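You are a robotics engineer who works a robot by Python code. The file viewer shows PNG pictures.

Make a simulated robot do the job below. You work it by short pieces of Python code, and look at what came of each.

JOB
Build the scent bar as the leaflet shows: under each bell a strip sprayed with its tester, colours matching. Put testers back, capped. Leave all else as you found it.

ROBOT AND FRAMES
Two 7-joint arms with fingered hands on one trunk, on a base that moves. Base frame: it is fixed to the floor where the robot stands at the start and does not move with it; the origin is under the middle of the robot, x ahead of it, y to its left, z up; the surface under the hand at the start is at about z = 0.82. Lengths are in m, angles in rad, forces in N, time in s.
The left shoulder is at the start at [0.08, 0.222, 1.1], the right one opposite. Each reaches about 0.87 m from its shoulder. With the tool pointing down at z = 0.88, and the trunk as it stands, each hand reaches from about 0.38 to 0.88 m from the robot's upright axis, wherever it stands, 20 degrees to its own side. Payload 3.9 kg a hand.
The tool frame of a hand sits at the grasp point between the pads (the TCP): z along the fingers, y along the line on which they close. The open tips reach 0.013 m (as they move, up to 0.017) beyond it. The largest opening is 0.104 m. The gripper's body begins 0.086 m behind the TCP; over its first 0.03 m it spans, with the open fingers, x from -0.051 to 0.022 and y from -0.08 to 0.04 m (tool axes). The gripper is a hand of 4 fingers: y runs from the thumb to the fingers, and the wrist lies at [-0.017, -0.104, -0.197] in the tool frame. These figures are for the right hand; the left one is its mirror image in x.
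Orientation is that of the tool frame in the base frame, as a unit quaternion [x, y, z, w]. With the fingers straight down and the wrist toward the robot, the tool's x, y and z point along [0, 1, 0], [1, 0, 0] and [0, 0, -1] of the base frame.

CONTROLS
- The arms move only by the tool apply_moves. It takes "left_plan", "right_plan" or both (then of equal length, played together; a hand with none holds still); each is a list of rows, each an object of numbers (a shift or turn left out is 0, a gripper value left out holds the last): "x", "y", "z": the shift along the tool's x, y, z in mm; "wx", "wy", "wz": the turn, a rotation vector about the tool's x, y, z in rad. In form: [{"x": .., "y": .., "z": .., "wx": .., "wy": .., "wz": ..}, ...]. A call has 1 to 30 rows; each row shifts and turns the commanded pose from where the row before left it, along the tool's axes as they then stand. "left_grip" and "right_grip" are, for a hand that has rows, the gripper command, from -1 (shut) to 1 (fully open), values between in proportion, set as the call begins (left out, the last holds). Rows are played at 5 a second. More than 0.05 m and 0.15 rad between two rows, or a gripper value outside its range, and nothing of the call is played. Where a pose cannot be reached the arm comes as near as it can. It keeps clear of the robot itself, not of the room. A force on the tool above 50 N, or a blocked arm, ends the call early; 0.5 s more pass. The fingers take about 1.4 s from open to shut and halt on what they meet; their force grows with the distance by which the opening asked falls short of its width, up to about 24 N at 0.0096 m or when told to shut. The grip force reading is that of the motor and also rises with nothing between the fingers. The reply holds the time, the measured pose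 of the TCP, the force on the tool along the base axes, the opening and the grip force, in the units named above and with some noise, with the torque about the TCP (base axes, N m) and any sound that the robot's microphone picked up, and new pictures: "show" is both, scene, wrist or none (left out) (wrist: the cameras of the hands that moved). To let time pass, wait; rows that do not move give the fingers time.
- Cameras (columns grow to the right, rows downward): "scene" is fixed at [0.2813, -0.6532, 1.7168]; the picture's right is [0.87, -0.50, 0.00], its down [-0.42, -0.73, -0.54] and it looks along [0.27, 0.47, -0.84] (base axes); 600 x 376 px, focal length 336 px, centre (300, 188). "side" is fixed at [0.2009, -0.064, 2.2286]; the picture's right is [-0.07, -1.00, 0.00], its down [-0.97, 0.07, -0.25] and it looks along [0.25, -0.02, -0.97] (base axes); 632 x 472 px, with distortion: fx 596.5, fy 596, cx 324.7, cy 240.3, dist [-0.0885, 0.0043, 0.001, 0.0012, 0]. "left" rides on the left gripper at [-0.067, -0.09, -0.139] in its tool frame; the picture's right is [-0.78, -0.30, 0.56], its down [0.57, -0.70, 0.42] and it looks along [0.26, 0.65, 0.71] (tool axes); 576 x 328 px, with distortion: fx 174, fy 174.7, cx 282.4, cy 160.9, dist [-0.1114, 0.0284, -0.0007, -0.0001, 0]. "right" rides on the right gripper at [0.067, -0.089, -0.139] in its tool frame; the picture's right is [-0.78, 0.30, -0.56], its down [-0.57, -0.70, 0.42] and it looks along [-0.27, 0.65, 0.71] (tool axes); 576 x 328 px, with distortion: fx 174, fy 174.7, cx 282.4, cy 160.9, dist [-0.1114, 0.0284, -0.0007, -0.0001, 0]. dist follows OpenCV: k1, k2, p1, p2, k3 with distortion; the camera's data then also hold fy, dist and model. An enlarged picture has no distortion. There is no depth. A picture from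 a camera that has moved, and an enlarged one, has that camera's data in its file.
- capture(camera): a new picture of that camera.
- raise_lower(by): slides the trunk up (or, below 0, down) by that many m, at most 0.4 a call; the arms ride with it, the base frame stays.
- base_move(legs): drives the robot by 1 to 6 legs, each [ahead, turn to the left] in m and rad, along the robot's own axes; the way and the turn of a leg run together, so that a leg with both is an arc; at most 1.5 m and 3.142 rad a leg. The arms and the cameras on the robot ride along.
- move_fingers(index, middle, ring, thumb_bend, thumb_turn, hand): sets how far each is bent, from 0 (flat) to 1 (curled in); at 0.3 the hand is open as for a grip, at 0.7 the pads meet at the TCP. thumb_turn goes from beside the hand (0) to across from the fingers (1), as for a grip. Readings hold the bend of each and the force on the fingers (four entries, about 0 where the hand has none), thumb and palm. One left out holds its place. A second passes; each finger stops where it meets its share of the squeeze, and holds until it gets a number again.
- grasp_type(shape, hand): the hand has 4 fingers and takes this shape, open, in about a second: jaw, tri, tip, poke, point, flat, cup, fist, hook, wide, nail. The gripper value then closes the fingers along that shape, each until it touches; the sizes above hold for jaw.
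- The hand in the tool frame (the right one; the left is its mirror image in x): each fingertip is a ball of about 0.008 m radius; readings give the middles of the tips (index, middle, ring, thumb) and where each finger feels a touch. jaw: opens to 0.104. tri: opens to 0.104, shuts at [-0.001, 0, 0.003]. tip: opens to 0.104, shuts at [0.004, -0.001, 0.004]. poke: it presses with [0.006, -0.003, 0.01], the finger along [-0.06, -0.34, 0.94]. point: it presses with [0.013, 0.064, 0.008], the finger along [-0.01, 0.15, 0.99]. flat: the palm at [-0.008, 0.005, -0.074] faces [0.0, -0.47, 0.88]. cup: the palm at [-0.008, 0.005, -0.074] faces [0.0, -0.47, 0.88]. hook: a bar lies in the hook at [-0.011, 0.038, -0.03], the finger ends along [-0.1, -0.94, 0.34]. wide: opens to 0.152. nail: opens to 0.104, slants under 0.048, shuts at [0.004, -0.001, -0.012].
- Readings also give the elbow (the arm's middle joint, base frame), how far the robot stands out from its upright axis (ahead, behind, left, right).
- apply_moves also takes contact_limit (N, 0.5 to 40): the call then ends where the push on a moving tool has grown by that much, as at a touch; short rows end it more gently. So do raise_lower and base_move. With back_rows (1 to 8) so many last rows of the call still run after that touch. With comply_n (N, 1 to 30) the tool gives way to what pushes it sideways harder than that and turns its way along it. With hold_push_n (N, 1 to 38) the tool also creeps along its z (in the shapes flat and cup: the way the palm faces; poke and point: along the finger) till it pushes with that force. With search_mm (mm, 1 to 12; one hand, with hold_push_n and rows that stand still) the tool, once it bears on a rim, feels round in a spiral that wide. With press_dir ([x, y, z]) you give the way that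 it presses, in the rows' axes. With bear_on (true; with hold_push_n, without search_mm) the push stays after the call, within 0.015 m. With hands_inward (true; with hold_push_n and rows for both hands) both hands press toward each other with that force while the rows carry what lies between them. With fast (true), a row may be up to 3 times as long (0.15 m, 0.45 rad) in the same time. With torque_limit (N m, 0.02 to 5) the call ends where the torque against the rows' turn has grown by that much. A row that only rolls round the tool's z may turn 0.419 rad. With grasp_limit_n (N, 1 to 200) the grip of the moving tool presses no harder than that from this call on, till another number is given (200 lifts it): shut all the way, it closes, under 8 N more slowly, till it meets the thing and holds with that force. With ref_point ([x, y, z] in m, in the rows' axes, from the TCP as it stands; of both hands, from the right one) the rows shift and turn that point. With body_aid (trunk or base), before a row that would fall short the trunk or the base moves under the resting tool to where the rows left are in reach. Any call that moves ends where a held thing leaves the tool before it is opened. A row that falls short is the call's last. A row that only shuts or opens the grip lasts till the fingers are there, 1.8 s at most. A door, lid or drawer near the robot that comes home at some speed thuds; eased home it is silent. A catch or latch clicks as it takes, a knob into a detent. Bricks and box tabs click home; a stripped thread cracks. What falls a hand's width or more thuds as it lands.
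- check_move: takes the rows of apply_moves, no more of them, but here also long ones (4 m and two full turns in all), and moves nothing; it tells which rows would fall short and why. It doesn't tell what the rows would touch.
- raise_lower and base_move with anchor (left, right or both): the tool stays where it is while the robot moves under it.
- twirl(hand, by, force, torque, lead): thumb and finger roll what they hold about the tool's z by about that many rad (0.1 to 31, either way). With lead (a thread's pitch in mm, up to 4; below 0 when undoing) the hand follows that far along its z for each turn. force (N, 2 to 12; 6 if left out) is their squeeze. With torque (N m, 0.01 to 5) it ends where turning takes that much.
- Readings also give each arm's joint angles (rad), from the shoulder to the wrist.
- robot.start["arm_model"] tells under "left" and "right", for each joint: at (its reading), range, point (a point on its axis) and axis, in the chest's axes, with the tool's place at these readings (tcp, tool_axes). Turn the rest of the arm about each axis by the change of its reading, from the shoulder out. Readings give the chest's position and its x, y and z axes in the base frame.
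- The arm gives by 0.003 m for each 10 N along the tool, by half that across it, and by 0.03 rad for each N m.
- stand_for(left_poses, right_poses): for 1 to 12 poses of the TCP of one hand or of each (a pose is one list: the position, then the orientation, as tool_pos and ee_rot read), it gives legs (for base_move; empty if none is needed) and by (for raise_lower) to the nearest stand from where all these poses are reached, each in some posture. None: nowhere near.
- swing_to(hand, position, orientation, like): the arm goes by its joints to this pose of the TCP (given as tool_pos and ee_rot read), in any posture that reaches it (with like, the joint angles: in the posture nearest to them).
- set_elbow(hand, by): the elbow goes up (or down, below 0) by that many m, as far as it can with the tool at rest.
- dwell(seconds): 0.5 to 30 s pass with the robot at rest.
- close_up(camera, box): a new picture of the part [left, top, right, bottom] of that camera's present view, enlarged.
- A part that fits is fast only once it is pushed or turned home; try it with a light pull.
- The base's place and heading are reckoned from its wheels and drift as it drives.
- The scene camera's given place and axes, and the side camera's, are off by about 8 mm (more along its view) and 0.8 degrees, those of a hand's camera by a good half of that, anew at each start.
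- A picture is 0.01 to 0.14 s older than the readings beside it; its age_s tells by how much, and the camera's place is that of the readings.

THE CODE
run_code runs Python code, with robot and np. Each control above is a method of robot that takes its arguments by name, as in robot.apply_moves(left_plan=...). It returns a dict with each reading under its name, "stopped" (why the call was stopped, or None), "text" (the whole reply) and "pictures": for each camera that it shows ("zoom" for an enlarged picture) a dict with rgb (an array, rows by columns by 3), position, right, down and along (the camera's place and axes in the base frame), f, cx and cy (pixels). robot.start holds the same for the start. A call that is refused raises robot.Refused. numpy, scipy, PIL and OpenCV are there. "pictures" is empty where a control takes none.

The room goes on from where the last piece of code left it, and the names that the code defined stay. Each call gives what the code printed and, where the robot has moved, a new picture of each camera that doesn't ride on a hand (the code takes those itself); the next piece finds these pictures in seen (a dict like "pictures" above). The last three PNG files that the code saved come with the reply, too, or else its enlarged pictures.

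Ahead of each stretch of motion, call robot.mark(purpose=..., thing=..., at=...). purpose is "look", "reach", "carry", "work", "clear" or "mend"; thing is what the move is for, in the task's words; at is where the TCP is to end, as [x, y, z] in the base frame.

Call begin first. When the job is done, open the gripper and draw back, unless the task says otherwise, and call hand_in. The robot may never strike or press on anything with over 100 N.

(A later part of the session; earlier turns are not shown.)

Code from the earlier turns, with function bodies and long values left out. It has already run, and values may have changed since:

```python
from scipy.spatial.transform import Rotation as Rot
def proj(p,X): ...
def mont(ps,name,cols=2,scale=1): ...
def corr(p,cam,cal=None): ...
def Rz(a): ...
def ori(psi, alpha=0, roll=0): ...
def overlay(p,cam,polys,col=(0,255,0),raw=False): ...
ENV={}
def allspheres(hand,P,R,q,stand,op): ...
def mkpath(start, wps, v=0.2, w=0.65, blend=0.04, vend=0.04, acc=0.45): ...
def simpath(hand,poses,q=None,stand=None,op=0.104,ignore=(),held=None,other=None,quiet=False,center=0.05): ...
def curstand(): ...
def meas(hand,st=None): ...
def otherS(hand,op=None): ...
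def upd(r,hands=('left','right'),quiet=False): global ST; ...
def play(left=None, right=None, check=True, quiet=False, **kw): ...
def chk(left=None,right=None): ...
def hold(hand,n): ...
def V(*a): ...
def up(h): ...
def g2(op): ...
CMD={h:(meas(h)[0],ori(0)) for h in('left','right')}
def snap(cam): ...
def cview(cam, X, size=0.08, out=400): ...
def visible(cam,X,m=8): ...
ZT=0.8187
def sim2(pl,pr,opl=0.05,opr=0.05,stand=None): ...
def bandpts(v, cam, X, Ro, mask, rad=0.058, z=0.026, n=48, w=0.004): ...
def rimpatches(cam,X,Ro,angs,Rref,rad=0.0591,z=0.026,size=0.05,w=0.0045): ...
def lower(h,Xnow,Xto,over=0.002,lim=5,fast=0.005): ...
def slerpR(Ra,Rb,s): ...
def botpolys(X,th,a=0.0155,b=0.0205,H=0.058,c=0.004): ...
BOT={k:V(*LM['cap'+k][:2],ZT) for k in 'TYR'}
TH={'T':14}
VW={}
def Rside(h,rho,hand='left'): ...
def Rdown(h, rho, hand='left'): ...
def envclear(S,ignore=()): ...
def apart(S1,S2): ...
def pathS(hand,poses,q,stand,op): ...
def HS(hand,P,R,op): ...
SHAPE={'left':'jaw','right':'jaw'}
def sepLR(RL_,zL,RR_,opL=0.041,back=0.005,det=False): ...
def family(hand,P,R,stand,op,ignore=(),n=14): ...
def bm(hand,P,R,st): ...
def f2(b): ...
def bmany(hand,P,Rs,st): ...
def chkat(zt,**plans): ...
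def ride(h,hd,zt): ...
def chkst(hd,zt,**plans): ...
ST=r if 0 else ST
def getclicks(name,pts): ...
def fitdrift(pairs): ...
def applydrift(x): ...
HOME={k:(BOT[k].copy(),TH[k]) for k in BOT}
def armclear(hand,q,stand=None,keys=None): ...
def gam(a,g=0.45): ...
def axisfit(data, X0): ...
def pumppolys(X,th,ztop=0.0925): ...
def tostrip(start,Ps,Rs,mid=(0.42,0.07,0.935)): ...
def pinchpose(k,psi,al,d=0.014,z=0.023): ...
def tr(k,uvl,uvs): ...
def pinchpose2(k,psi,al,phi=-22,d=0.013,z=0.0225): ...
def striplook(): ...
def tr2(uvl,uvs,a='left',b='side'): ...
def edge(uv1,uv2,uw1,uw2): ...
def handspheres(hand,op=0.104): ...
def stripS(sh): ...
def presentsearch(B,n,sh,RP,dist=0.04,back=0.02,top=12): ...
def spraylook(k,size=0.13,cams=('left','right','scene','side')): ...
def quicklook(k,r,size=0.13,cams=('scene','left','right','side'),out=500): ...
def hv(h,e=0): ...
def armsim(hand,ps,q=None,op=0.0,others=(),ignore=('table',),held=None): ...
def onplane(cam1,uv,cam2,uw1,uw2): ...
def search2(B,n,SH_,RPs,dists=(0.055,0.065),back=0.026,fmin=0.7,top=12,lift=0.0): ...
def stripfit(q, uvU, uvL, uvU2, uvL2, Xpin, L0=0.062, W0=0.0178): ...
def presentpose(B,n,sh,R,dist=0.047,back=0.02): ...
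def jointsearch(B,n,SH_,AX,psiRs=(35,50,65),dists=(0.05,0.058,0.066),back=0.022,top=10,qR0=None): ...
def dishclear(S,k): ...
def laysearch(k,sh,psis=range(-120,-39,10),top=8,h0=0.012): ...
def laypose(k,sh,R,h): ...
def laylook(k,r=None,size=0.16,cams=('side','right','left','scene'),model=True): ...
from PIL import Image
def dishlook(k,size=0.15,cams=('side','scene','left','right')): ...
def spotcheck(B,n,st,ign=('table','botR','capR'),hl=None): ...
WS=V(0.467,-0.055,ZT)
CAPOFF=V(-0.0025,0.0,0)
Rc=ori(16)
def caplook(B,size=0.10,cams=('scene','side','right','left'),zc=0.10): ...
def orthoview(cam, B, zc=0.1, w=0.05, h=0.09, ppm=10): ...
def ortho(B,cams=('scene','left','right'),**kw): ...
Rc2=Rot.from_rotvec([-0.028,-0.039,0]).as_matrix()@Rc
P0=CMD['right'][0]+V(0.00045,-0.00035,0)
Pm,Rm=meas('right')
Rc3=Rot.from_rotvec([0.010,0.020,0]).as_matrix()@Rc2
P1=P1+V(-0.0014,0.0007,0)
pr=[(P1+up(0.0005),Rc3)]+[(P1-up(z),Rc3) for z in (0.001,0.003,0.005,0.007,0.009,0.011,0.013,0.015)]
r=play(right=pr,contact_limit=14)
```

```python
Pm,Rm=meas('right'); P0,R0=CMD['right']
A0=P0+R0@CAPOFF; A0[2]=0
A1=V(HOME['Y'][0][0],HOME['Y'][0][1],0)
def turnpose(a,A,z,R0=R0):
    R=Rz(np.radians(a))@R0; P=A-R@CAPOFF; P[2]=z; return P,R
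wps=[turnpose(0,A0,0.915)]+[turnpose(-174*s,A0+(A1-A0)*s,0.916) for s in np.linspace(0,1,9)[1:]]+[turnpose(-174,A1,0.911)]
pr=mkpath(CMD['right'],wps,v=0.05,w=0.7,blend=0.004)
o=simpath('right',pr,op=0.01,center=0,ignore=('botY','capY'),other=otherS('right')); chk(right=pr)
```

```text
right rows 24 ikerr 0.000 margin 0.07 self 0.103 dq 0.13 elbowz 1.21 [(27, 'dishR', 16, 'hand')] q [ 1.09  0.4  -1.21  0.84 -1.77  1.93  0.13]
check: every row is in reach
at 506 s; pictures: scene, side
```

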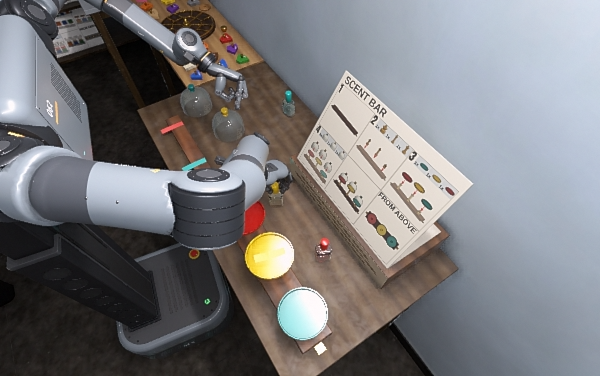

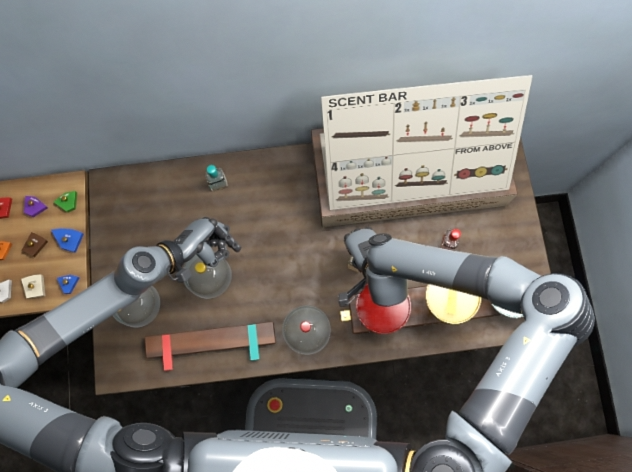

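```python
robot.mark(purpose='carry',thing='yellow tester',at=[float(x) for x in wps[-1][0]-up(0.004)])
r=play(right=pr)
def botlook(X,th,cams=('scene','side','left','right'),size=0.15):
    ims=[]
    for cam in cams:
        snap(cam); C=V(X[0],X[1],ZT+0.05)
        if not visible(cam,C): continue
        v=cview(cam,C,size,500); VW['p',cam]=v; w_=dict(v); w_['rgb']=gam(v['rgb'],0.7)
        ims.append(overlay(w_,cam,botpolys(V(X[0],X[1],ZT),th)))
    mont(ims,'b.png',4,1)
botlook(A1,-106)
```

```text
t 511.8 stopped: None {'right_touch': [[0.005, 0.0067, 0.0042], [-0.0081, 0.0089, 0.0034], None, [-0.0007, -0.0096, 0.0035]], "right joints allow a turn about the tool's z of": [2.793, -4.887]}
  right [ 0.4882 -0.1601  0.9105] dcmd [-2.2 -1.6 -0.5] [-0.3 -0.2  0. ] F [-0.3, 1.1, -2.0] T [0.0, 0.07, 0.0] op 0.0101 gf 8.9 ff [5.5, 4.8, 0.1, 0.0, 9.0, 0.1] 
     q [1.183, 0.442, -1.433, 0.864, -1.559, 1.838, 0.152] elbow [0.3282, -0.2995, 1.2291] chestz 1.3145
at 512 s; pictures: scene, side, b.png
```

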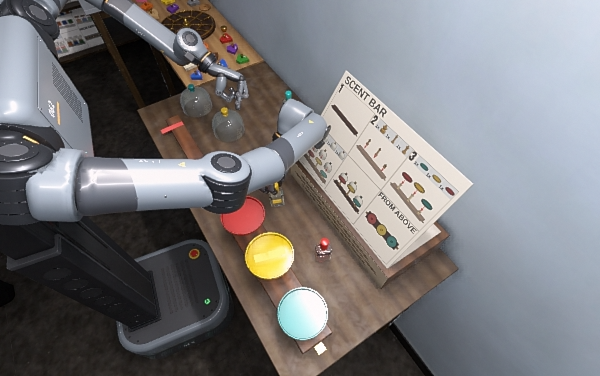

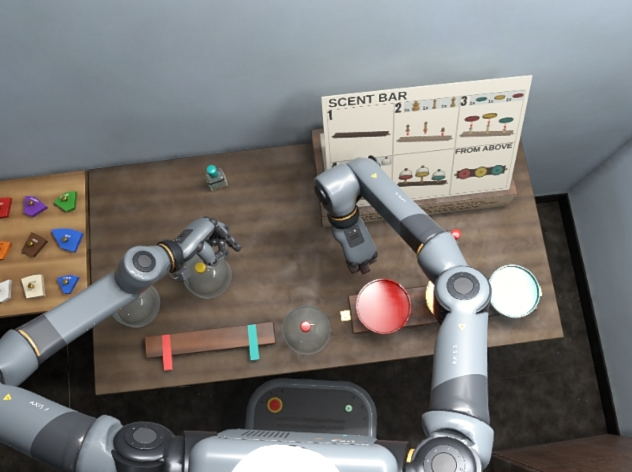

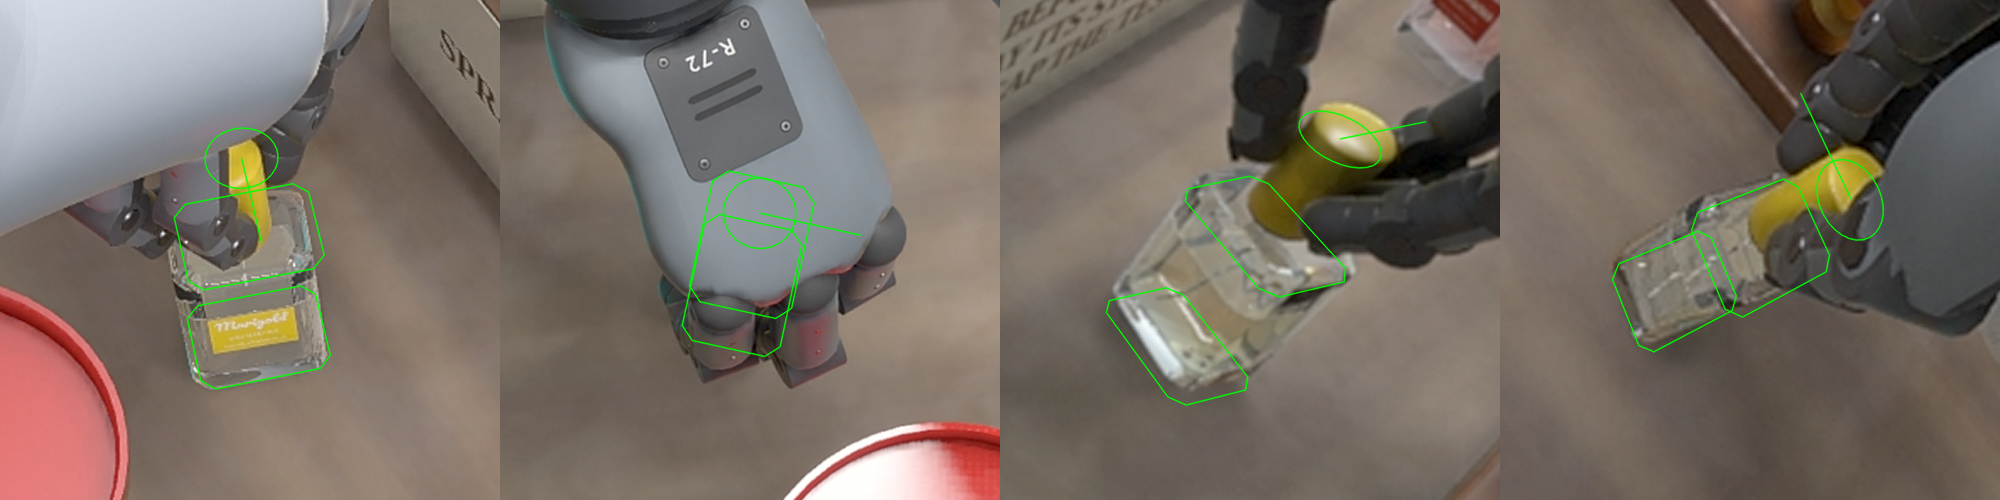

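```python
P0,R0=CMD['right']
r=play(right=[(P0-up(z),R0) for z in (0.002,0.004,0.006,0.008)],contact_limit=2.5)
Pm,Rm=meas('right'); CMD['right']=(V(P0[0],P0[1],Pm[2]+0.0003),R0); P0=CMD['right'][0]
robot.mark(purpose='clear',thing='yellow tester',at=[float(x) for x in P0+up(0.05)])
r=play(right=hold('right',3),right_grip=g2(0.042))
BOT['Y']=V(A1[0],A1[1],ZT); TH['Y']=-106
ENV['botY']=('cyl',A1[:2].copy(),0.025,ZT,0.8817); ENV['capY']=('cyl',A1[:2].copy(),0.0105,ZT,0.9184)
CAPOFF=V(-0.0025,-0.001,0)
Rc=ori(16); PR=V(BOT['R'][0],BOT['R'][1],0.908)-Rc@CAPOFF
wps=[(P0+up(0.04),R0),(V(0.485,-0.22,0.975),ori(-120)),(V(0.49,-0.3,0.98),ori(-60)),(PR+up(0.055),ori(5)),(PR+up(0.028),Rc)]
pr=mkpath(CMD['right'],wps,v=0.18,w=0.72,blend=0.02)
o=simpath('right',pr,op=0.042,center=0,other=otherS('right')); chk(right=pr)
```

```text
t 512.9 stopped: stopped in row 3 (right hand): the force on the tool changed by as much as was asked; the commanded pose now lies on the row's line, as far along as the tool got {'right_touch': [[0.0053, 0.0067, 0.004], [-0.0086, 0.0089, 0.0043], None, [-0.0016, -0.0094, 0.0025]], "right joints allow a turn about the tool's z of": [2.793, -4.887], 'stopped in row 3 (right hand)': "the force on the tool changed by as much as was asked; the commanded pose now lies on the row's line, as far along as the tool got"}
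  right [ 0.4899 -0.1601  0.9077] dcmd [-0.5 -1.6  4.7] [-0.2  0.   0.2] F [0.3, -0.6, 1.0] T [0.0, 0.03, 0.04] op 0.0101 gf 9.0 ff [5.8, 4.9, 0.0, 0.0, 9.5, 0.1] 
     q [1.182, 0.44, -1.435, 0.857, -1.56, 1.836, 0.147] elbow [0.3308, -0.2992, 1.2273] chestz 1.3145
t 514.9 stopped: None {'left_mean force': [-0.05, -0.02, 0.06], 'right_mean force': [0.23, -0.2, 0.17], "right joints allow a turn about the tool's z of": [2.793, -4.887]}
  right [ 0.4901 -0.1593  0.9099] dcmd [-0.3 -0.8  1.9] [-0.1 -0.1  0.2] F [0.0, -0.4, 0.2] T [0.0, 0.04, 0.01] op 0.0429 gf 0.1 ff [0.0, 0.0, 0.0, 0.0, 0.0, 0.1] 
     q [1.182, 0.442, -1.435, 0.86, -1.56, 1.836, 0.148] elbow [0.3308, -0.2992, 1.2273] chestz 1.3145
right rows 24 ikerr 0.017 margin 0.03 self 0.111 dq 0.49 elbowz 1.24 [(11, 'capY', 0, 'hand'), (15, 'capR', 23, 'hand'), (32, 'botY', 0, 'hand'), (32, 'dishR', 0, 'hand')] q [ 1.36  1.43 -1.99  1.63 -1.58  0.18 -2.97]
check: right hand would fall short: row 23, 24 (row 23: joint 7 at its end (1 is at the shoulder); short by 0.005 m and 0.035 rad; another posture of the arm reaches the last pose; with body_aid the robot looks for a place from which the rows are in reach)
at 515 s; pictures: scene, side
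```

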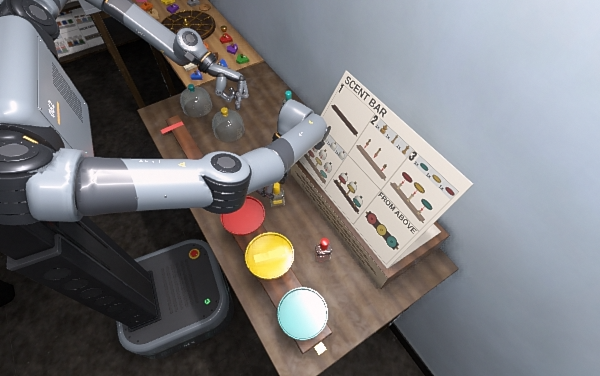

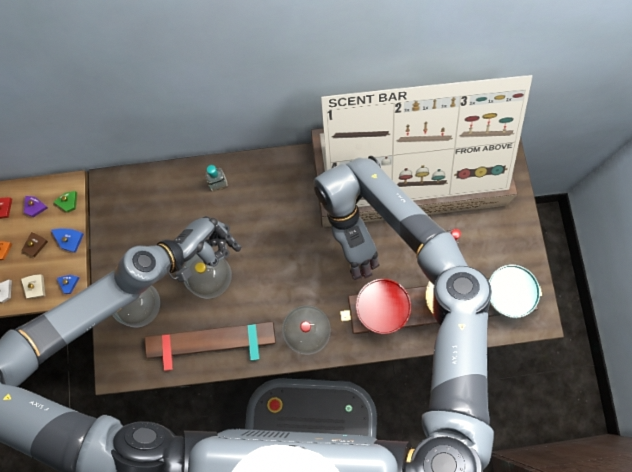

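```python
SHAPE['left']='tri'
RlG=Rside(-110,46); PlG=V(WS[0],WS[1],ZT+0.026)-hv(-110)*0.003
plG=mkpath(CMD['left'],[(PlG-RlG[:,2]*0.06+up(0.01),RlG),(PlG,RlG)],v=0.15)
o=simpath('left',plG,op=0.065,center=0,ignore=('table',)); 
we,wo,m,err,qL=armsim('left',plG,op=0.065); SL=allspheres('left',PlG,RlG,qL,curstand(),0.04)
for ps in (-20,-10,0):
    Rc=ori(ps); PR=V(BOT['R'][0],BOT['R'][1],0.908)-Rc@CAPOFF; PW=V(WS[0],WS[1],0.908)-Rc@CAPOFF
    wps=[(P0+up(0.04),R0),(V(0.485,-0.22,0.975),ori(-125)),(V(0.49,-0.3,0.98),ori(-75)),(PR+up(0.055),ori(ps-10)),(PR+up(0.028),Rc)]
    pr=mkpath(CMD['right'],wps,v=0.18,w=0.72,blend=0.02)
    pr2=mkpath(pr[-1],[(PR,Rc),(PR+up(0.125),Rc),(PW+up(0.125),Rc),(PW,Rc)],blend=0.02)
    print(ps,armsim('right',pr+pr2,op=0.02,ignore=('table','botR','capR','botY','capY')), apart(HS('right',PW,Rc,0.01),SL),apart(HS('right',PW+up(0.04),Rc,0.01),SL))
    chk(right=pr+pr2)
```

```text
left rows 9 ikerr 0.000 margin 0.37 self 0.138 dq 0.10 elbowz 1.13 [(0, 'bellY', 8, 'arm'), (21, 'knobY', 6, 'arm')] q [ 0.46  0.81 -1.28  1.52 -0.62  0.04  2.44]
-20 ((np.float64(0.039151566633734695), 'dishY'), 9, np.float64(0.10668584488929955), np.float64(9.251702929586046e-05), array([ 1.4121,  0.5649, -1.736 ,  1.7658, -2.4076,  1.3096, -1.1322])) 0.014507663713059902 0.03465682841929606
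check: every row is in reach
-10 ((np.float64(0.03922887863868492), 'dishY'), 9, np.float64(0.10664243731914813), np.float64(0.00010921453017699345), array([ 1.425 ,  0.6161, -1.7598,  1.8133, -2.4539,  1.1951, -1.246 ])) 0.012517850983203628 0.033406945323214574
check: every row is in reach
0 ((np.float64(0.03935318683238322), 'dishY'), 9, np.float64(0.10661199328365978), np.float64(0.00016266941485476607), array([ 1.4508,  0.6612, -1.7965,  1.8457, -2.4844,  1.0616, -1.3572])) 0.011471970244808541 0.03265858572210267
check: every row is in reach
at 515 s; pictures: scene, side
```

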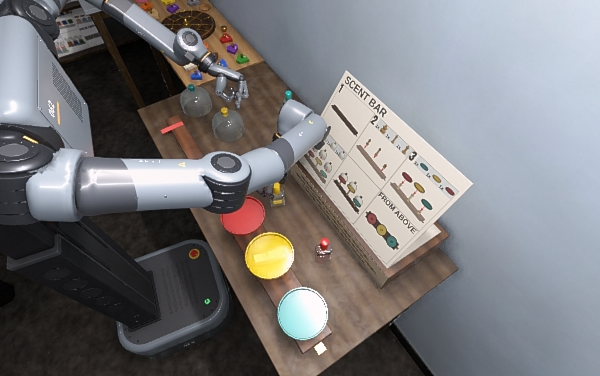

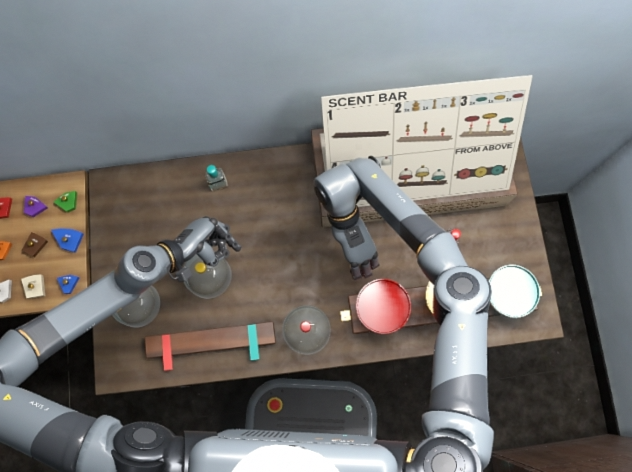

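```python
st=curstand(); res=[]
for wx,wy in ((0.467,-0.055),(0.45,-0.06),(0.45,-0.075),(0.435,-0.075),(0.46,-0.075)):
    B=V(wx,wy,ZT)
    for hl in (-120,-110,-100,-90,-80):
        for rho in (40,46):
            R=Rside(hl,rho); P=V(wx,wy,ZT+0.026)-hv(hl)*0.003
            ps=mkpath(CMD['left'],[(P-R[:,2]*0.06+up(0.01),R),(P,R)],v=0.15)
            we,wo,m,err,qL=armsim('left',ps,op=0.065); SL=allspheres('left',P,R,qL,st,0.04)
            psr=-10+(hl+110); Rc=ori(psr); PW=V(wx,wy,0.908)-Rc@CAPOFF
            a=apart(HS('right',PW,Rc,0.01),SL)
            print((wx,wy),hl,rho,'env %.3f %s apart %.3f m %.2f'%(*we,a,m))
```

```text
(0.467, -0.055) -120 40 env 0.000 bellY apart 0.006 m 0.36
(0.467, -0.055) -120 46 env -0.016 bellY apart 0.013 m 0.37
(0.467, -0.055) -110 40 env 0.010 bellY apart 0.006 m 0.33
(0.467, -0.055) -110 46 env 0.000 bellY apart 0.013 m 0.37
(0.467, -0.055) -100 40 env 0.032 bellR apart 0.006 m 0.30
(0.467, -0.055) -100 46 env 0.026 bellY apart 0.013 m 0.36
(0.467, -0.055) -90 40 env 0.026 bellR apart 0.006 m 0.25
(0.467, -0.055) -90 46 env 0.026 bellR apart 0.013 m 0.29
(0.467, -0.055) -80 40 env 0.018 bellR apart 0.006 m 0.21
(0.467, -0.055) -80 46 env 0.014 bellR apart 0.013 m 0.22
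(0.45, -0.06) -120 40 env 0.005 bellY apart 0.006 m 0.36
(0.45, -0.06) -120 46 env -0.010 bellY apart 0.013 m 0.37
(0.45, -0.06) -110 40 env 0.020 bellR apart 0.006 m 0.33
(0.45, -0.06) -110 46 env 0.014 bellY apart 0.013 m 0.37
(0.45, -0.06) -100 40 env 0.014 bellR apart 0.006 m 0.30
(0.45, -0.06) -100 46 env 0.015 bellR apart 0.013 m 0.36
(0.45, -0.06) -90 40 env 0.009 bellR apart 0.006 m 0.27
(0.45, -0.06) -90 46 env 0.009 bellR apart 0.013 m 0.29
(0.45, -0.06) -80 40 env 0.003 bellR apart 0.006 m 0.23
(0.45, -0.06) -80 46 env 0.002 bellR apart 0.013 m 0.23
(0.45, -0.075) -120 40 env 0.009 bellY apart 0.006 m 0.35
(0.45, -0.075) -120 46 env -0.004 bellY apart 0.013 m 0.37
(0.45, -0.075) -110 40 env 0.021 bellR apart 0.006 m 0.31
(0.45, -0.075) -110 46 env 0.018 bellY apart 0.013 m 0.36
(0.45, -0.075) -100 40 env 0.016 bellR apart 0.006 m 0.29
(0.45, -0.075) -100 46 env 0.016 bellR apart 0.013 m 0.35
(0.45, -0.075) -90 40 env 0.010 bellR apart 0.006 m 0.26
(0.45, -0.075) -90 46 env 0.010 bellR apart 0.013 m 0.27
(0.45, -0.075) -80 40 env 0.004 bellR apart 0.006 m 0.22
(0.45, -0.075) -80 46 env -0.001 bellR apart 0.013 m 0.22
(0.435, -0.075) -120 40 env 0.011 bellR apart 0.006 m 0.35
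(0.435, -0.075) -120 46 env 0.004 bellY apart 0.013 m 0.37
(0.435, -0.075) -110 40 env 0.006 bellR apart 0.006 m 0.32
(0.435, -0.075) -110 46 env 0.007 bellR apart 0.013 m 0.36
(0.435, -0.075) -100 40 env 0.001 bellR apart 0.006 m 0.30
(0.435, -0.075) -100 46 env 0.001 bellR apart 0.013 m 0.35
(0.435, -0.075) -90 40 env -0.004 bellR apart 0.006 m 0.27
(0.435, -0.075) -90 46 env -0.005 bellR apart 0.013 m 0.28
(0.435, -0.075) -80 40 env -0.009 bellR apart 0.006 m 0.23
(0.435, -0.075) -80 46 env -0.013 bellR apart 0.013 m 0.23
(0.46, -0.075) -120 40 env 0.006 bellY apart 0.006 m 0.35
(0.46, -0.075) -120 46 env -0.009 bellY apart 0.013 m 0.37
(0.46, -0.075) -110 40 env 0.021 bellY apart 0.006 m 0.31
(0.46, -0.075) -110 46 env 0.011 bellY apart 0.013 m 0.36
(0.46, -0.075) -100 40 env 0.025 bellR apart 0.006 m 0.28
(0.46, -0.075) -100 46 env 0.026 bellR apart 0.013 m 0.34
(0.46, -0.075) -90 40 env 0.019 bellR apart 0.006 m 0.25
(0.46, -0.075) -90 46 env 0.015 bellR apart 0.013 m 0.27
(0.46, -0.075) -80 40 env 0.010 bellR apart 0.006 m 0.21
(0.46, -0.075) -80 46 env 0.001 bellR apart 0.013 m 0.21
at 515 s; pictures: none, as the robot has not moved
```

```python
WS=V(0.475,-0.055,ZT)
Rc=ori(-10); PR=V(BOT['R'][0],BOT['R'][1],0.908)-Rc@CAPOFF
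wps=[(P0+up(0.04),R0),(V(0.485,-0.22,0.975),ori(-125)),(V(0.49,-0.3,0.98),ori(-75)),(PR+up(0.055),ori(-20)),(PR+up(0.026),Rc)]
pr=mkpath(CMD['right'],wps,v=0.18,w=0.72,blend=0.02)
robot.mark(purpose='reach',thing='red tester',at=[float(x) for x in PR])
r=play(right=pr)
def griplook(B,hand='right',cams=('scene','left','right'),zc=0.10):
    Pm,Rm=meas(hand); print('cap axis by hand',Pm+Rm@CAPOFF,'vs',B[:2])
    ortho(B,cams=cams,zc=zc,w=0.06,h=0.09)
griplook(BOT['R'],cams=('scene','right'))
v=cview('scene',BOT['Y']+up(0.05),0.15,500); Image.fromarray(np.array(overlay(v,'scene',botpolys(HOME['Y'][0],-106)))).save('a.png')
```

```text
t 519.5 stopped: None {"right joints allow a turn about the tool's z of": [5.76, -0.175]}
  right [ 0.5193 -0.3768  0.9355] dcmd [-1.2  0.4  1.5] [-0.3  0.   0.2] F [-0.4, -0.2, 0.6] T [-0.01, -0.01, -0.01] op 0.0429 gf 0.0 ff [0.0, 0.0, 0.0, 0.1, 0.0, 0.0] 
     q [1.438, 1.391, -1.958, 1.721, -2.229, 0.482, -1.922] elbow [0.1926, -0.4849, 1.373] chestz 1.3141
cap axis by hand [ 0.5179 -0.3791  0.9355] vs [ 0.5191 -0.3795]
scene right = [ 0.77 -0.64]
right right = [-0.7  -0.71]
at 520 s; pictures: scene, side, b.png, a.png
```

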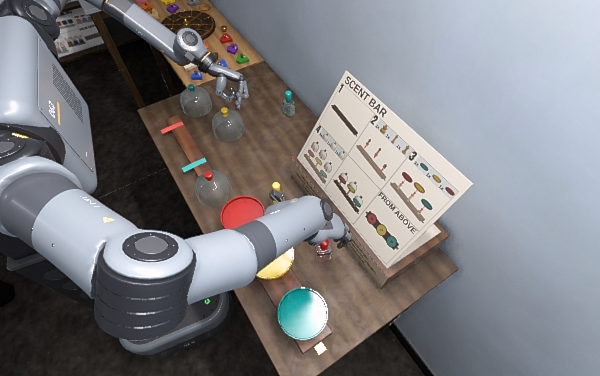

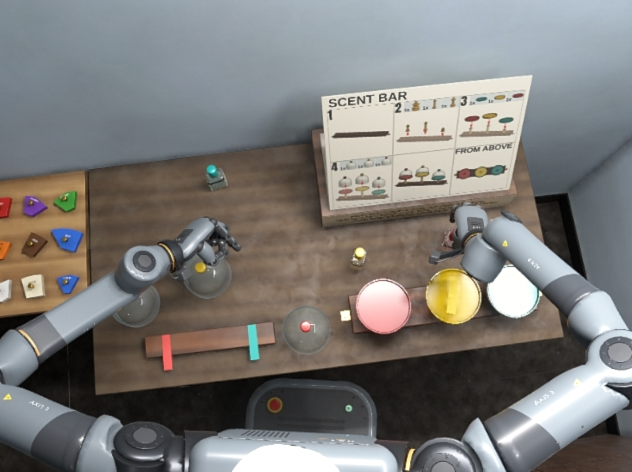

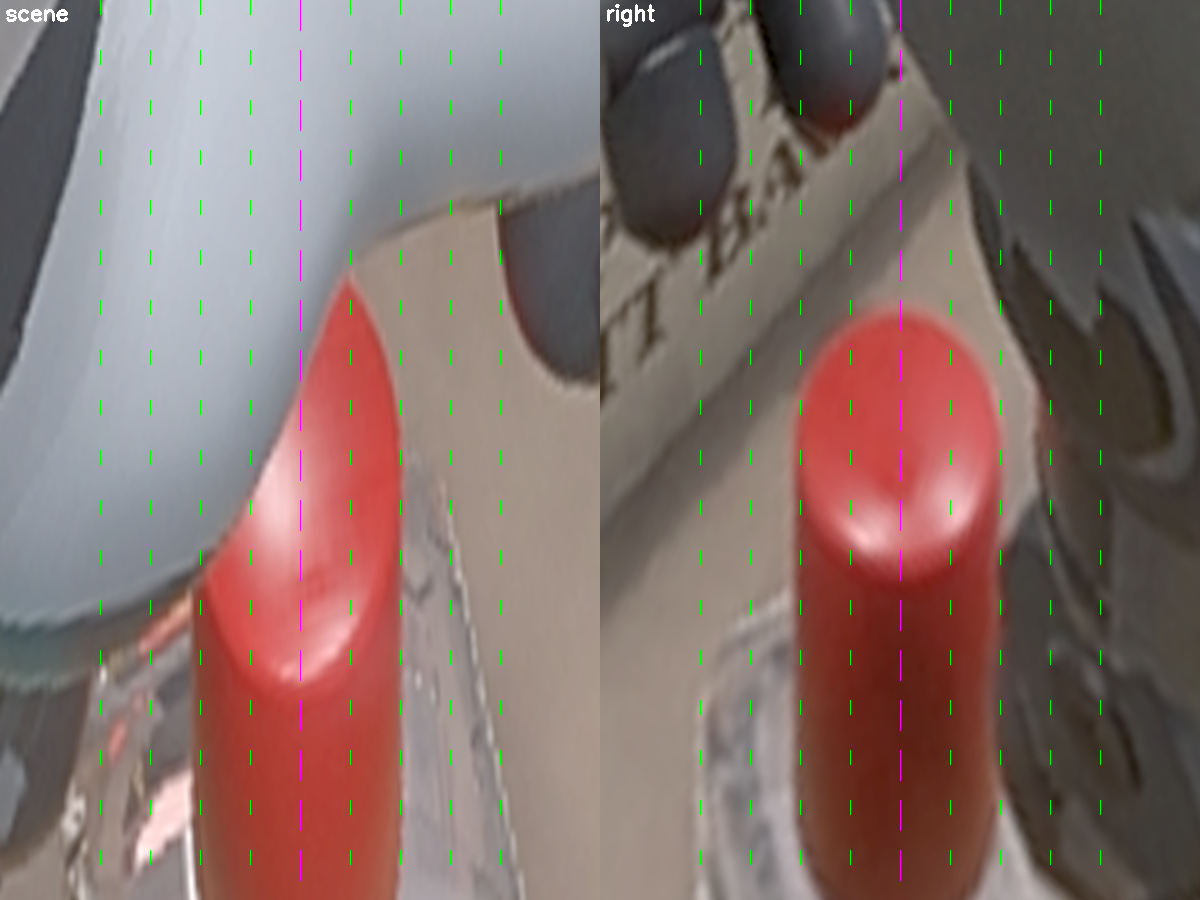

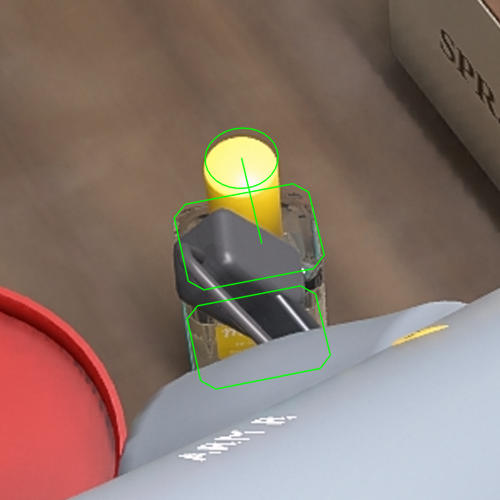

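```python
PR2=PR+V(0.0008,-0.0004,-0.001)
r=play(right=mkpath(CMD['right'],[(PR2,Rc)],v=0.06,vend=0.03),contact_limit=4)
r=play(right=hold('right',1),right_grip=-1,grasp_limit_n=9)
print(ST['right_fingertips'],ST.get('right_touch'))
Rw=ori(2); PW=V(WS[0],WS[1],0.907)-Rw@CAPOFF
pr=mkpath(CMD['right'],[(PR2+up(0.03),Rc),(PR2+V(-0.005,0.06,0.125),Rc),(PW+V(0.005,-0.03,0.13),Rw),(PW+up(0.06),Rw),(PW+up(0.005),Rw)],v=0.18,blend=0.03)
held=(np.array([CAPOFF+V(0,0,z) for z in (0.035,0.05,0.066)]),np.full(3,0.026))
o=simpath('right',pr,op=0.01,center=0,ignore=('botR','capR','table'),held=held,other=otherS('right')); chk(right=pr)
```

```text
t 521.0 stopped: None {"right joints allow a turn about the tool's z of": [5.76, -0.175]}
  right [ 0.5215 -0.3777  0.9079] dcmd [ 0.2 -0.1  0.9] [-0.2  0.   0.2] F [-0.3, 0.6, 0.4] T [-0.02, 0.03, 0.03] op 0.0429 gf 0.1 ff [0.1, 0.1, 0.0, 0.1, 0.0, 0.1] 
     q [1.367, 1.335, -1.932, 1.67, -2.307, 0.466, -1.848] elbow [0.2032, -0.482, 1.3577] chestz 1.3141
t 523.0 stopped: None {'left_mean force': [-0.02, 0.07, 0.06], 'right_mean force': [-0.06, 0.07, 0.11], 'right_touch': [[0.0045, 0.0073, 0.004], [-0.0091, 0.0076, 0.0031], None, [-0.0017, -0.011, 0.0032]], "right joints allow a turn about the tool's z of": [5.76, -0.175]}
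  right [ 0.5213 -0.3774  0.9084] dcmd [0.  0.2 1.4] [-0.2  0.   0.2] F [-0.8, 2.2, 0.8] T [-0.01, -0.02, -0.04] op 0.013 gf 6.5 ff [4.0, 1.4, 0.1, 0.0, 5.3, 0.1] 
     q [1.367, 1.337, -1.932, 1.672, -2.309, 0.466, -1.848] elbow [0.2032, -0.482, 1.3577] chestz 1.3141
[[0.0084, 0.0108, 0.0042], [-0.0107, 0.0135, 0.0026], [-0.0298, 0.0075, -0.0004], [-0.0002, -0.0186, 0.0033]] [[0.0045, 0.0073, 0.004], [-0.0091, 0.0076, 0.0031], None, [-0.0017, -0.011, 0.0032]]
right rows 16 ikerr 0.000 margin 0.40 self 0.128 dq 0.10 elbowz 1.32 [(25, 'capY', 8, 'held')] q [ 1.47  0.67 -1.81  1.83 -2.46  1.01 -1.4 ]
check: every row is in reach
at 523 s; pictures: scene, side
```

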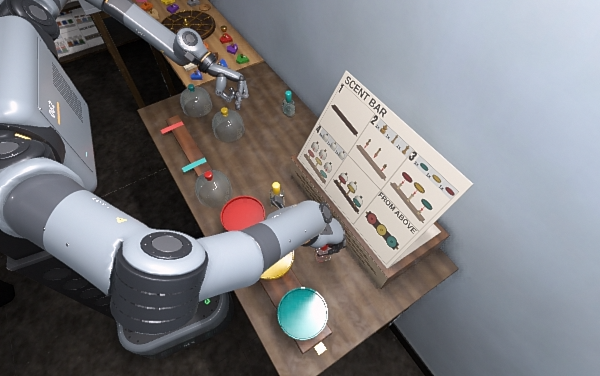

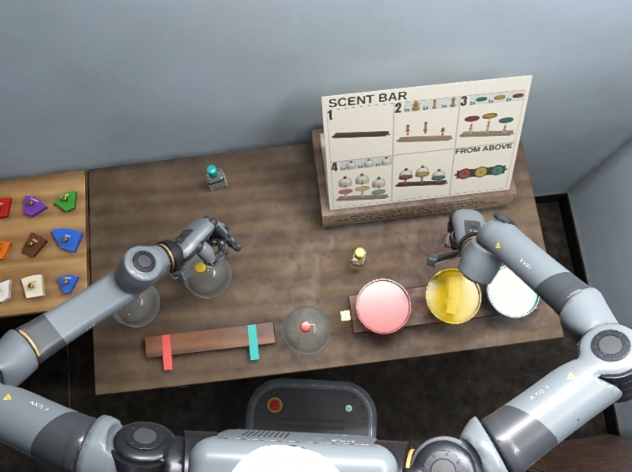

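```python
robot.mark(purpose='carry',thing='red tester',at=[float(x) for x in PW])
r=robot.grasp_type(shape='tri',hand='left'); upd(r); SHAPE['left']='tri'
RlG=Rside(-98,46); PlG=V(WS[0],WS[1],ZT+0.026)-hv(-98)*0.003
Lpre=(PlG-hv(-98)*0.075+up(0.065),RlG)
pl=hold('left',8)+mkpath(CMD['left'],[Lpre],v=0.12)
simpath('left',pl,op=0.065,center=0); sim2(pl,pr,0.104,0.01)
if ST['right_gripper_force']>7.5:
    r=play(right=pr,left=pl,left_grip=g2(0.065))
    P0,R0=CMD['right']
    botlook(WS,82)
```

```text
t 523.9 stopped: None {'right_touch': [[0.0036, 0.0074, 0.0039], [-0.0084, 0.0086, 0.0032], None, [-0.0021, -0.0114, 0.0031]]}
  left [0.5005 0.1109 0.9981] dcmd [ 0.5  0.9 -1.9] [-0.1 -0.1  0.1] F [-0.9, -0.3, -0.8] T [-0.05, 0.0, 0.02] op 0.0946 gf 0.0 ff [0.0, 0.0, 0.0, 0.0, 0.0, 0.0] 
     q [0.592, 1.518, -1.26, 1.972, -0.525, 0.131, 2.634] elbow [0.214, 0.483, 1.2996] chestz 1.3141
  right [ 0.5212 -0.3776  0.9084] dcmd [-0.1 -0.   1.4] [-0.2  0.   0.2] F [-0.5, 0.7, 0.3] T [0.02, 0.01, -0.02] op 0.0129 gf 5.9 ff [4.0, 1.5, 0.0, 0.0, 5.1, 0.0] 
     q [1.367, 1.337, -1.932, 1.672, -2.309, 0.466, -1.848] elbow [0.2032, -0.482, 1.3577] chestz 1.3141
left rows 15 ikerr 0.000 margin 0.36 self 0.171 dq 0.07 elbowz 1.19 [] q [ 0.42  1.12 -1.24  1.82 -0.6  -0.12  2.6 ]
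arms apart 0.039 at row 15
at 524 s; pictures: scene, side
```

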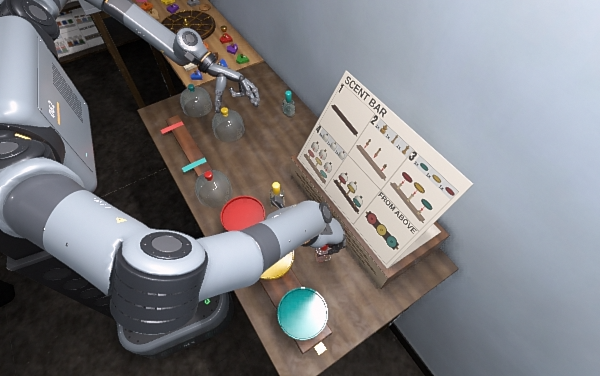

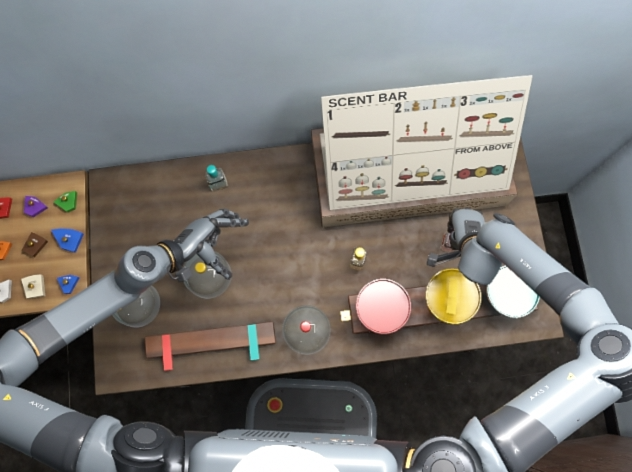

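```python
r=play(right=pr,left=pl,left_grip=g2(0.065),right_grip=-1,grasp_limit_n=11)
botlook(WS,82)
```

```text
t 530.1 stopped: None {'right_touch': [[0.0047, 0.006, 0.0038], [-0.0089, 0.008, 0.004], None, [-0.0015, -0.0101, 0.0029]], "left joints allow a turn about the tool's z of": [6.283, -2.967], "right joints allow a turn about the tool's z of": [5.76, -2.443]}
  left [0.4855 0.0232 0.9074] dcmd [-0.4  1.  -2.3] [ 0.3 -0.   0.1] F [0.0, 1.4, -0.1] T [0.0, -0.02, -0.01] op 0.0644 gf 0.0 ff [0.0, 0.0, 0.0, 0.0, 0.0, 0.0] 
     q [0.412, 1.117, -1.234, 1.827, -0.565, -0.131, 2.559] elbow [0.225, 0.4417, 1.1847] chestz 1.3136
  right [ 0.4764 -0.0532  0.9114] dcmd [ 0.5 -0.7 -0.6] [-0.4 -0.1  0.1] F [-0.7, 0.5, -0.3] T [0.0, 0.01, 0.02] op 0.0122 gf 11.4 ff [6.2, 2.8, 0.0, 0.0, 7.3, 0.0] 
     q [1.473, 0.668, -1.805, 1.829, -2.464, 1.021, -1.401] elbow [0.3361, -0.3398, 1.3235] chestz 1.3136
at 530 s; pictures: scene, side, b.png
```

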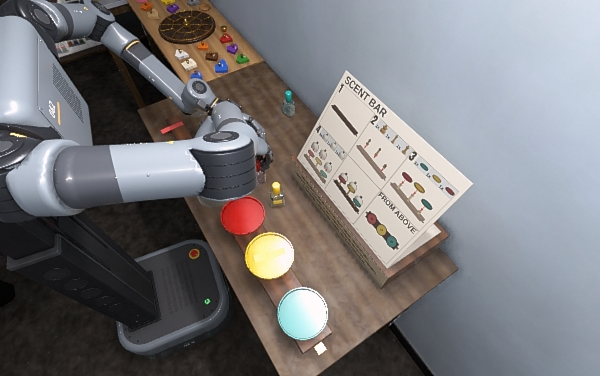

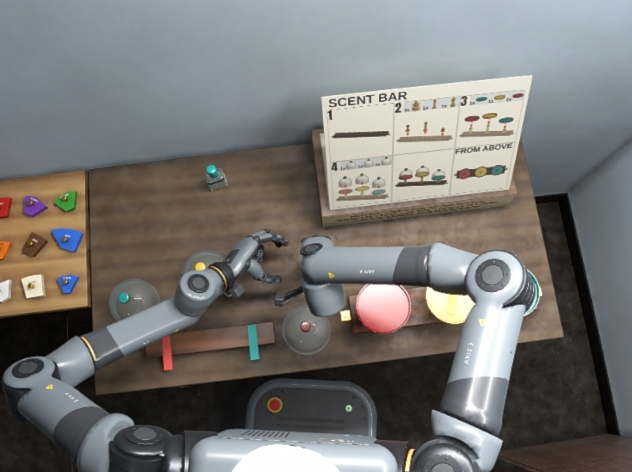

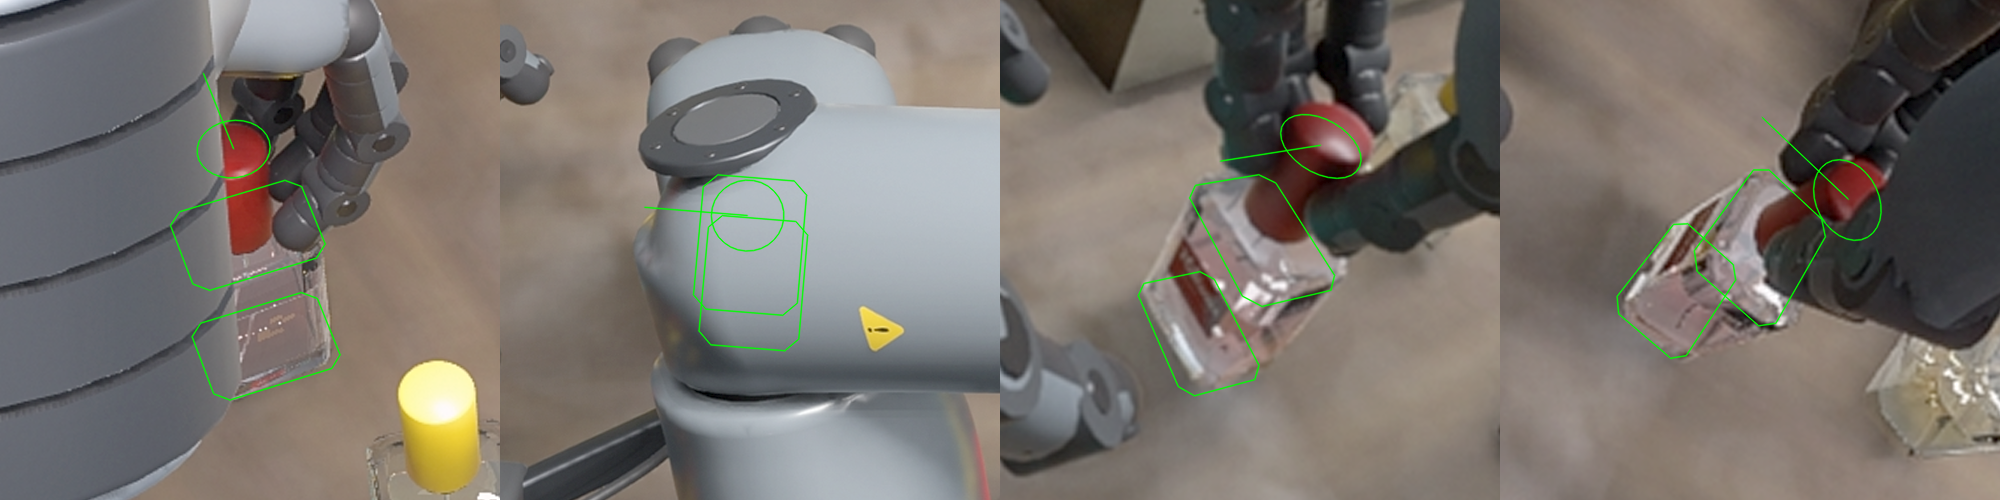

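```python
for c in ('scene','left','right'): snap(c)
Image.fromarray(np.hstack([orthoview(c,WS,zc=0.055,w=0.08,h=0.15,ppm=7) for c in ('scene','left','right')])).save('b.png')
```

```text
scene right = [ 0.95 -0.31]
left right = [-0.89 -0.45]
right right = [-0.55 -0.84]
at 530 s; pictures: b.png
```

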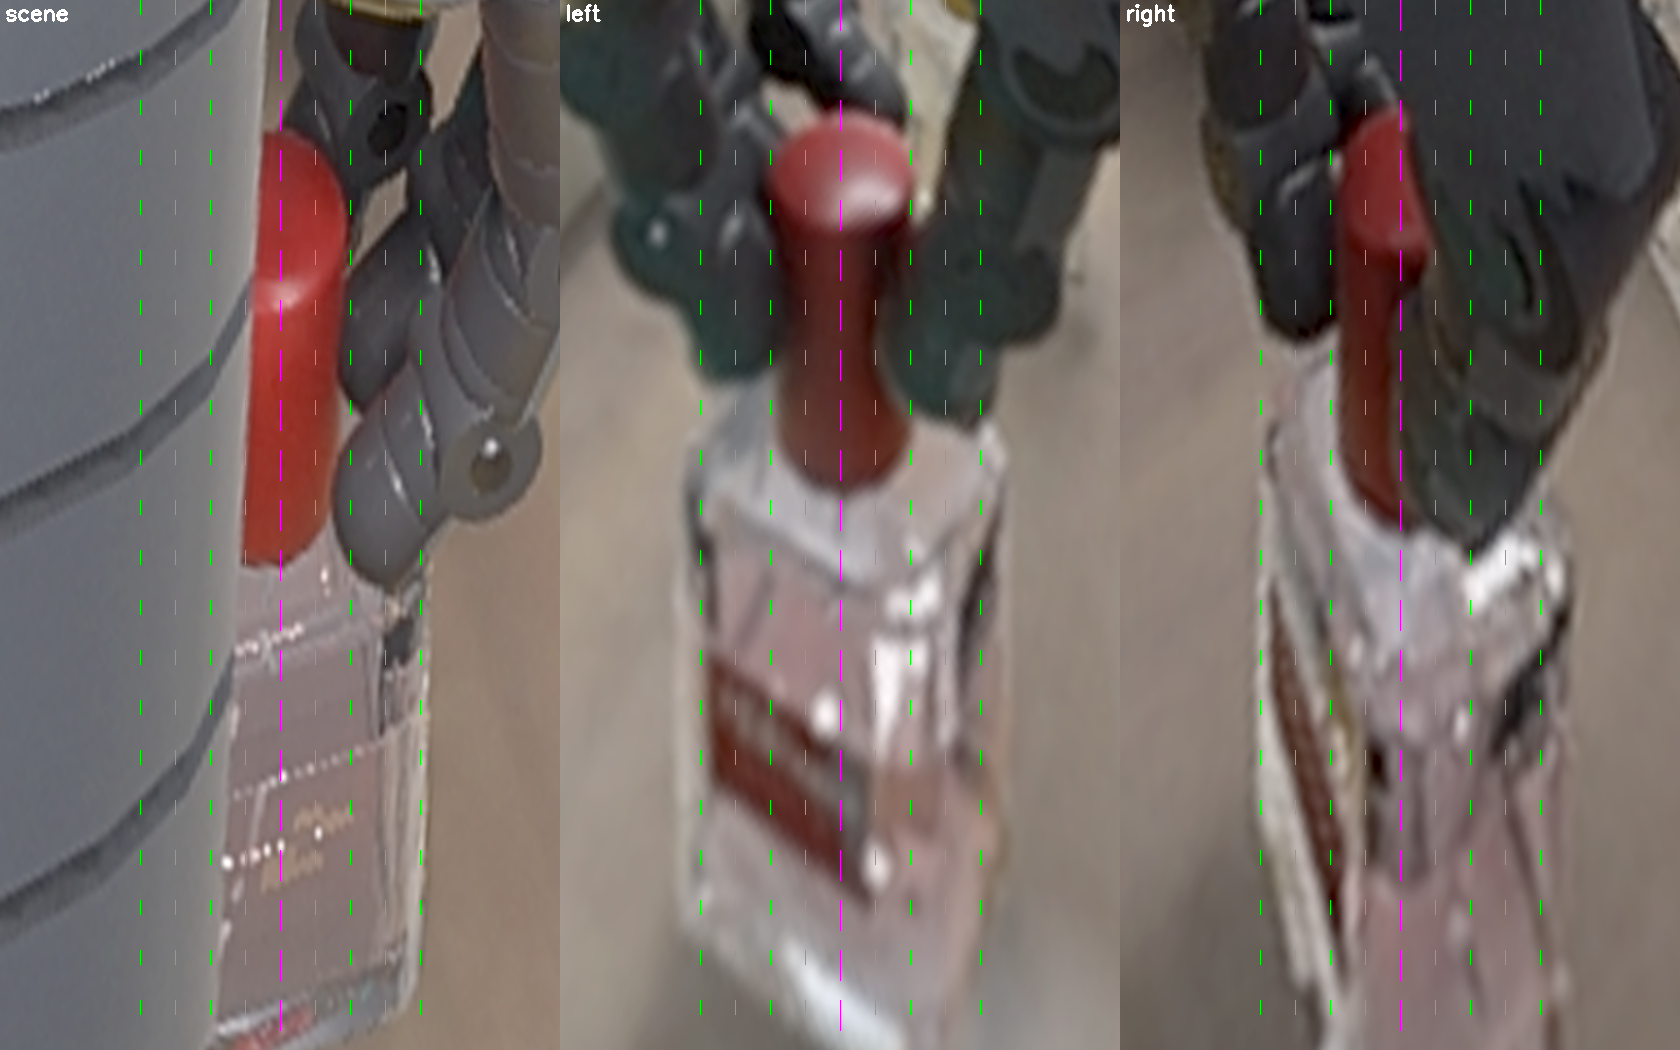

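```python
P0,R0=CMD['right']; R1=Rot.from_rotvec([-0.05,-0.032,0]).as_matrix()@R0
r=play(right=[(P0,R1)]+[(P0-up(z),R1) for z in (0.002,0.004,0.006,0.008)],contact_limit=2.5)
Pm,Rm=meas('right'); CMD['right']=(V(P0[0],P0[1],Pm[2]+0.0003),R1)
BOT['R']=WS.copy(); TH['R']=82
ENV['botR']=('cyl',WS[:2].copy(),0.025,ZT,0.8817); ENV['capR']=('cyl',WS[:2].copy(),0.0105,ZT,0.9184)
pl=mkpath(CMD['left'],[(PlG-hv(-98)*0.035+up(0.012),RlG),(PlG,RlG)],v=0.1,blend=0.02)
simpath('left',pl,op=0.065,center=0,other=otherS('left'),ignore=('botR',)); chk(left=pl)
for c in ('scene','left','right'): snap(c)
Image.fromarray(np.hstack([orthoview(c,WS,zc=0.055,w=0.08,h=0.15,ppm=7) for c in ('scene','left','right')])).save('b.png')
```

```text
t 531.5 stopped: stopped in row 4 (right hand): the force on the tool changed by as much as was asked; the commanded pose now lies on the row's line, as far along as the tool got {'right_touch': [[0.0036, 0.0057, 0.004], [-0.0086, 0.0084, 0.0032], None, [-0.0021, -0.011, 0.0032]], "right joints allow a turn about the tool's z of": [5.76, -2.443], 'stopped in row 4 (right hand)': "the force on the tool changed by as much as was asked; the commanded pose now lies on the row's line, as far along as the tool got"}
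  right [ 0.4765 -0.0535  0.9091] dcmd [ 0.6 -1.   5.1] [-0.2 -0.2  0.2] F [-0.3, -0.2, -1.4] T [-0.01, 0.04, 0.03] op 0.0122 gf 11.1 ff [6.3, 3.0, 0.0, 0.0, 7.6, 0.1] 
     q [1.478, 0.632, -1.813, 1.831, -2.499, 1.084, -1.382] elbow [0.3385, -0.3311, 1.3189] chestz 1.3136
left rows 6 ikerr 0.000 margin 0.45 self 0.136 dq 0.06 elbowz 1.12 [(8, 'table', 5, 'hand'), (11, 'other', 3, 'hand'), (22, 'bellY', 3, 'arm'), (22, 'capR', 5, 'hand')] q [ 0.4   0.8  -1.27  1.6  -0.62 -0.2   2.51]
check: every row is in reach
scene right = [ 0.95 -0.31]
left right = [-0.89 -0.45]
right right = [-0.56 -0.83]
at 531 s; pictures: scene, side, b.png
```

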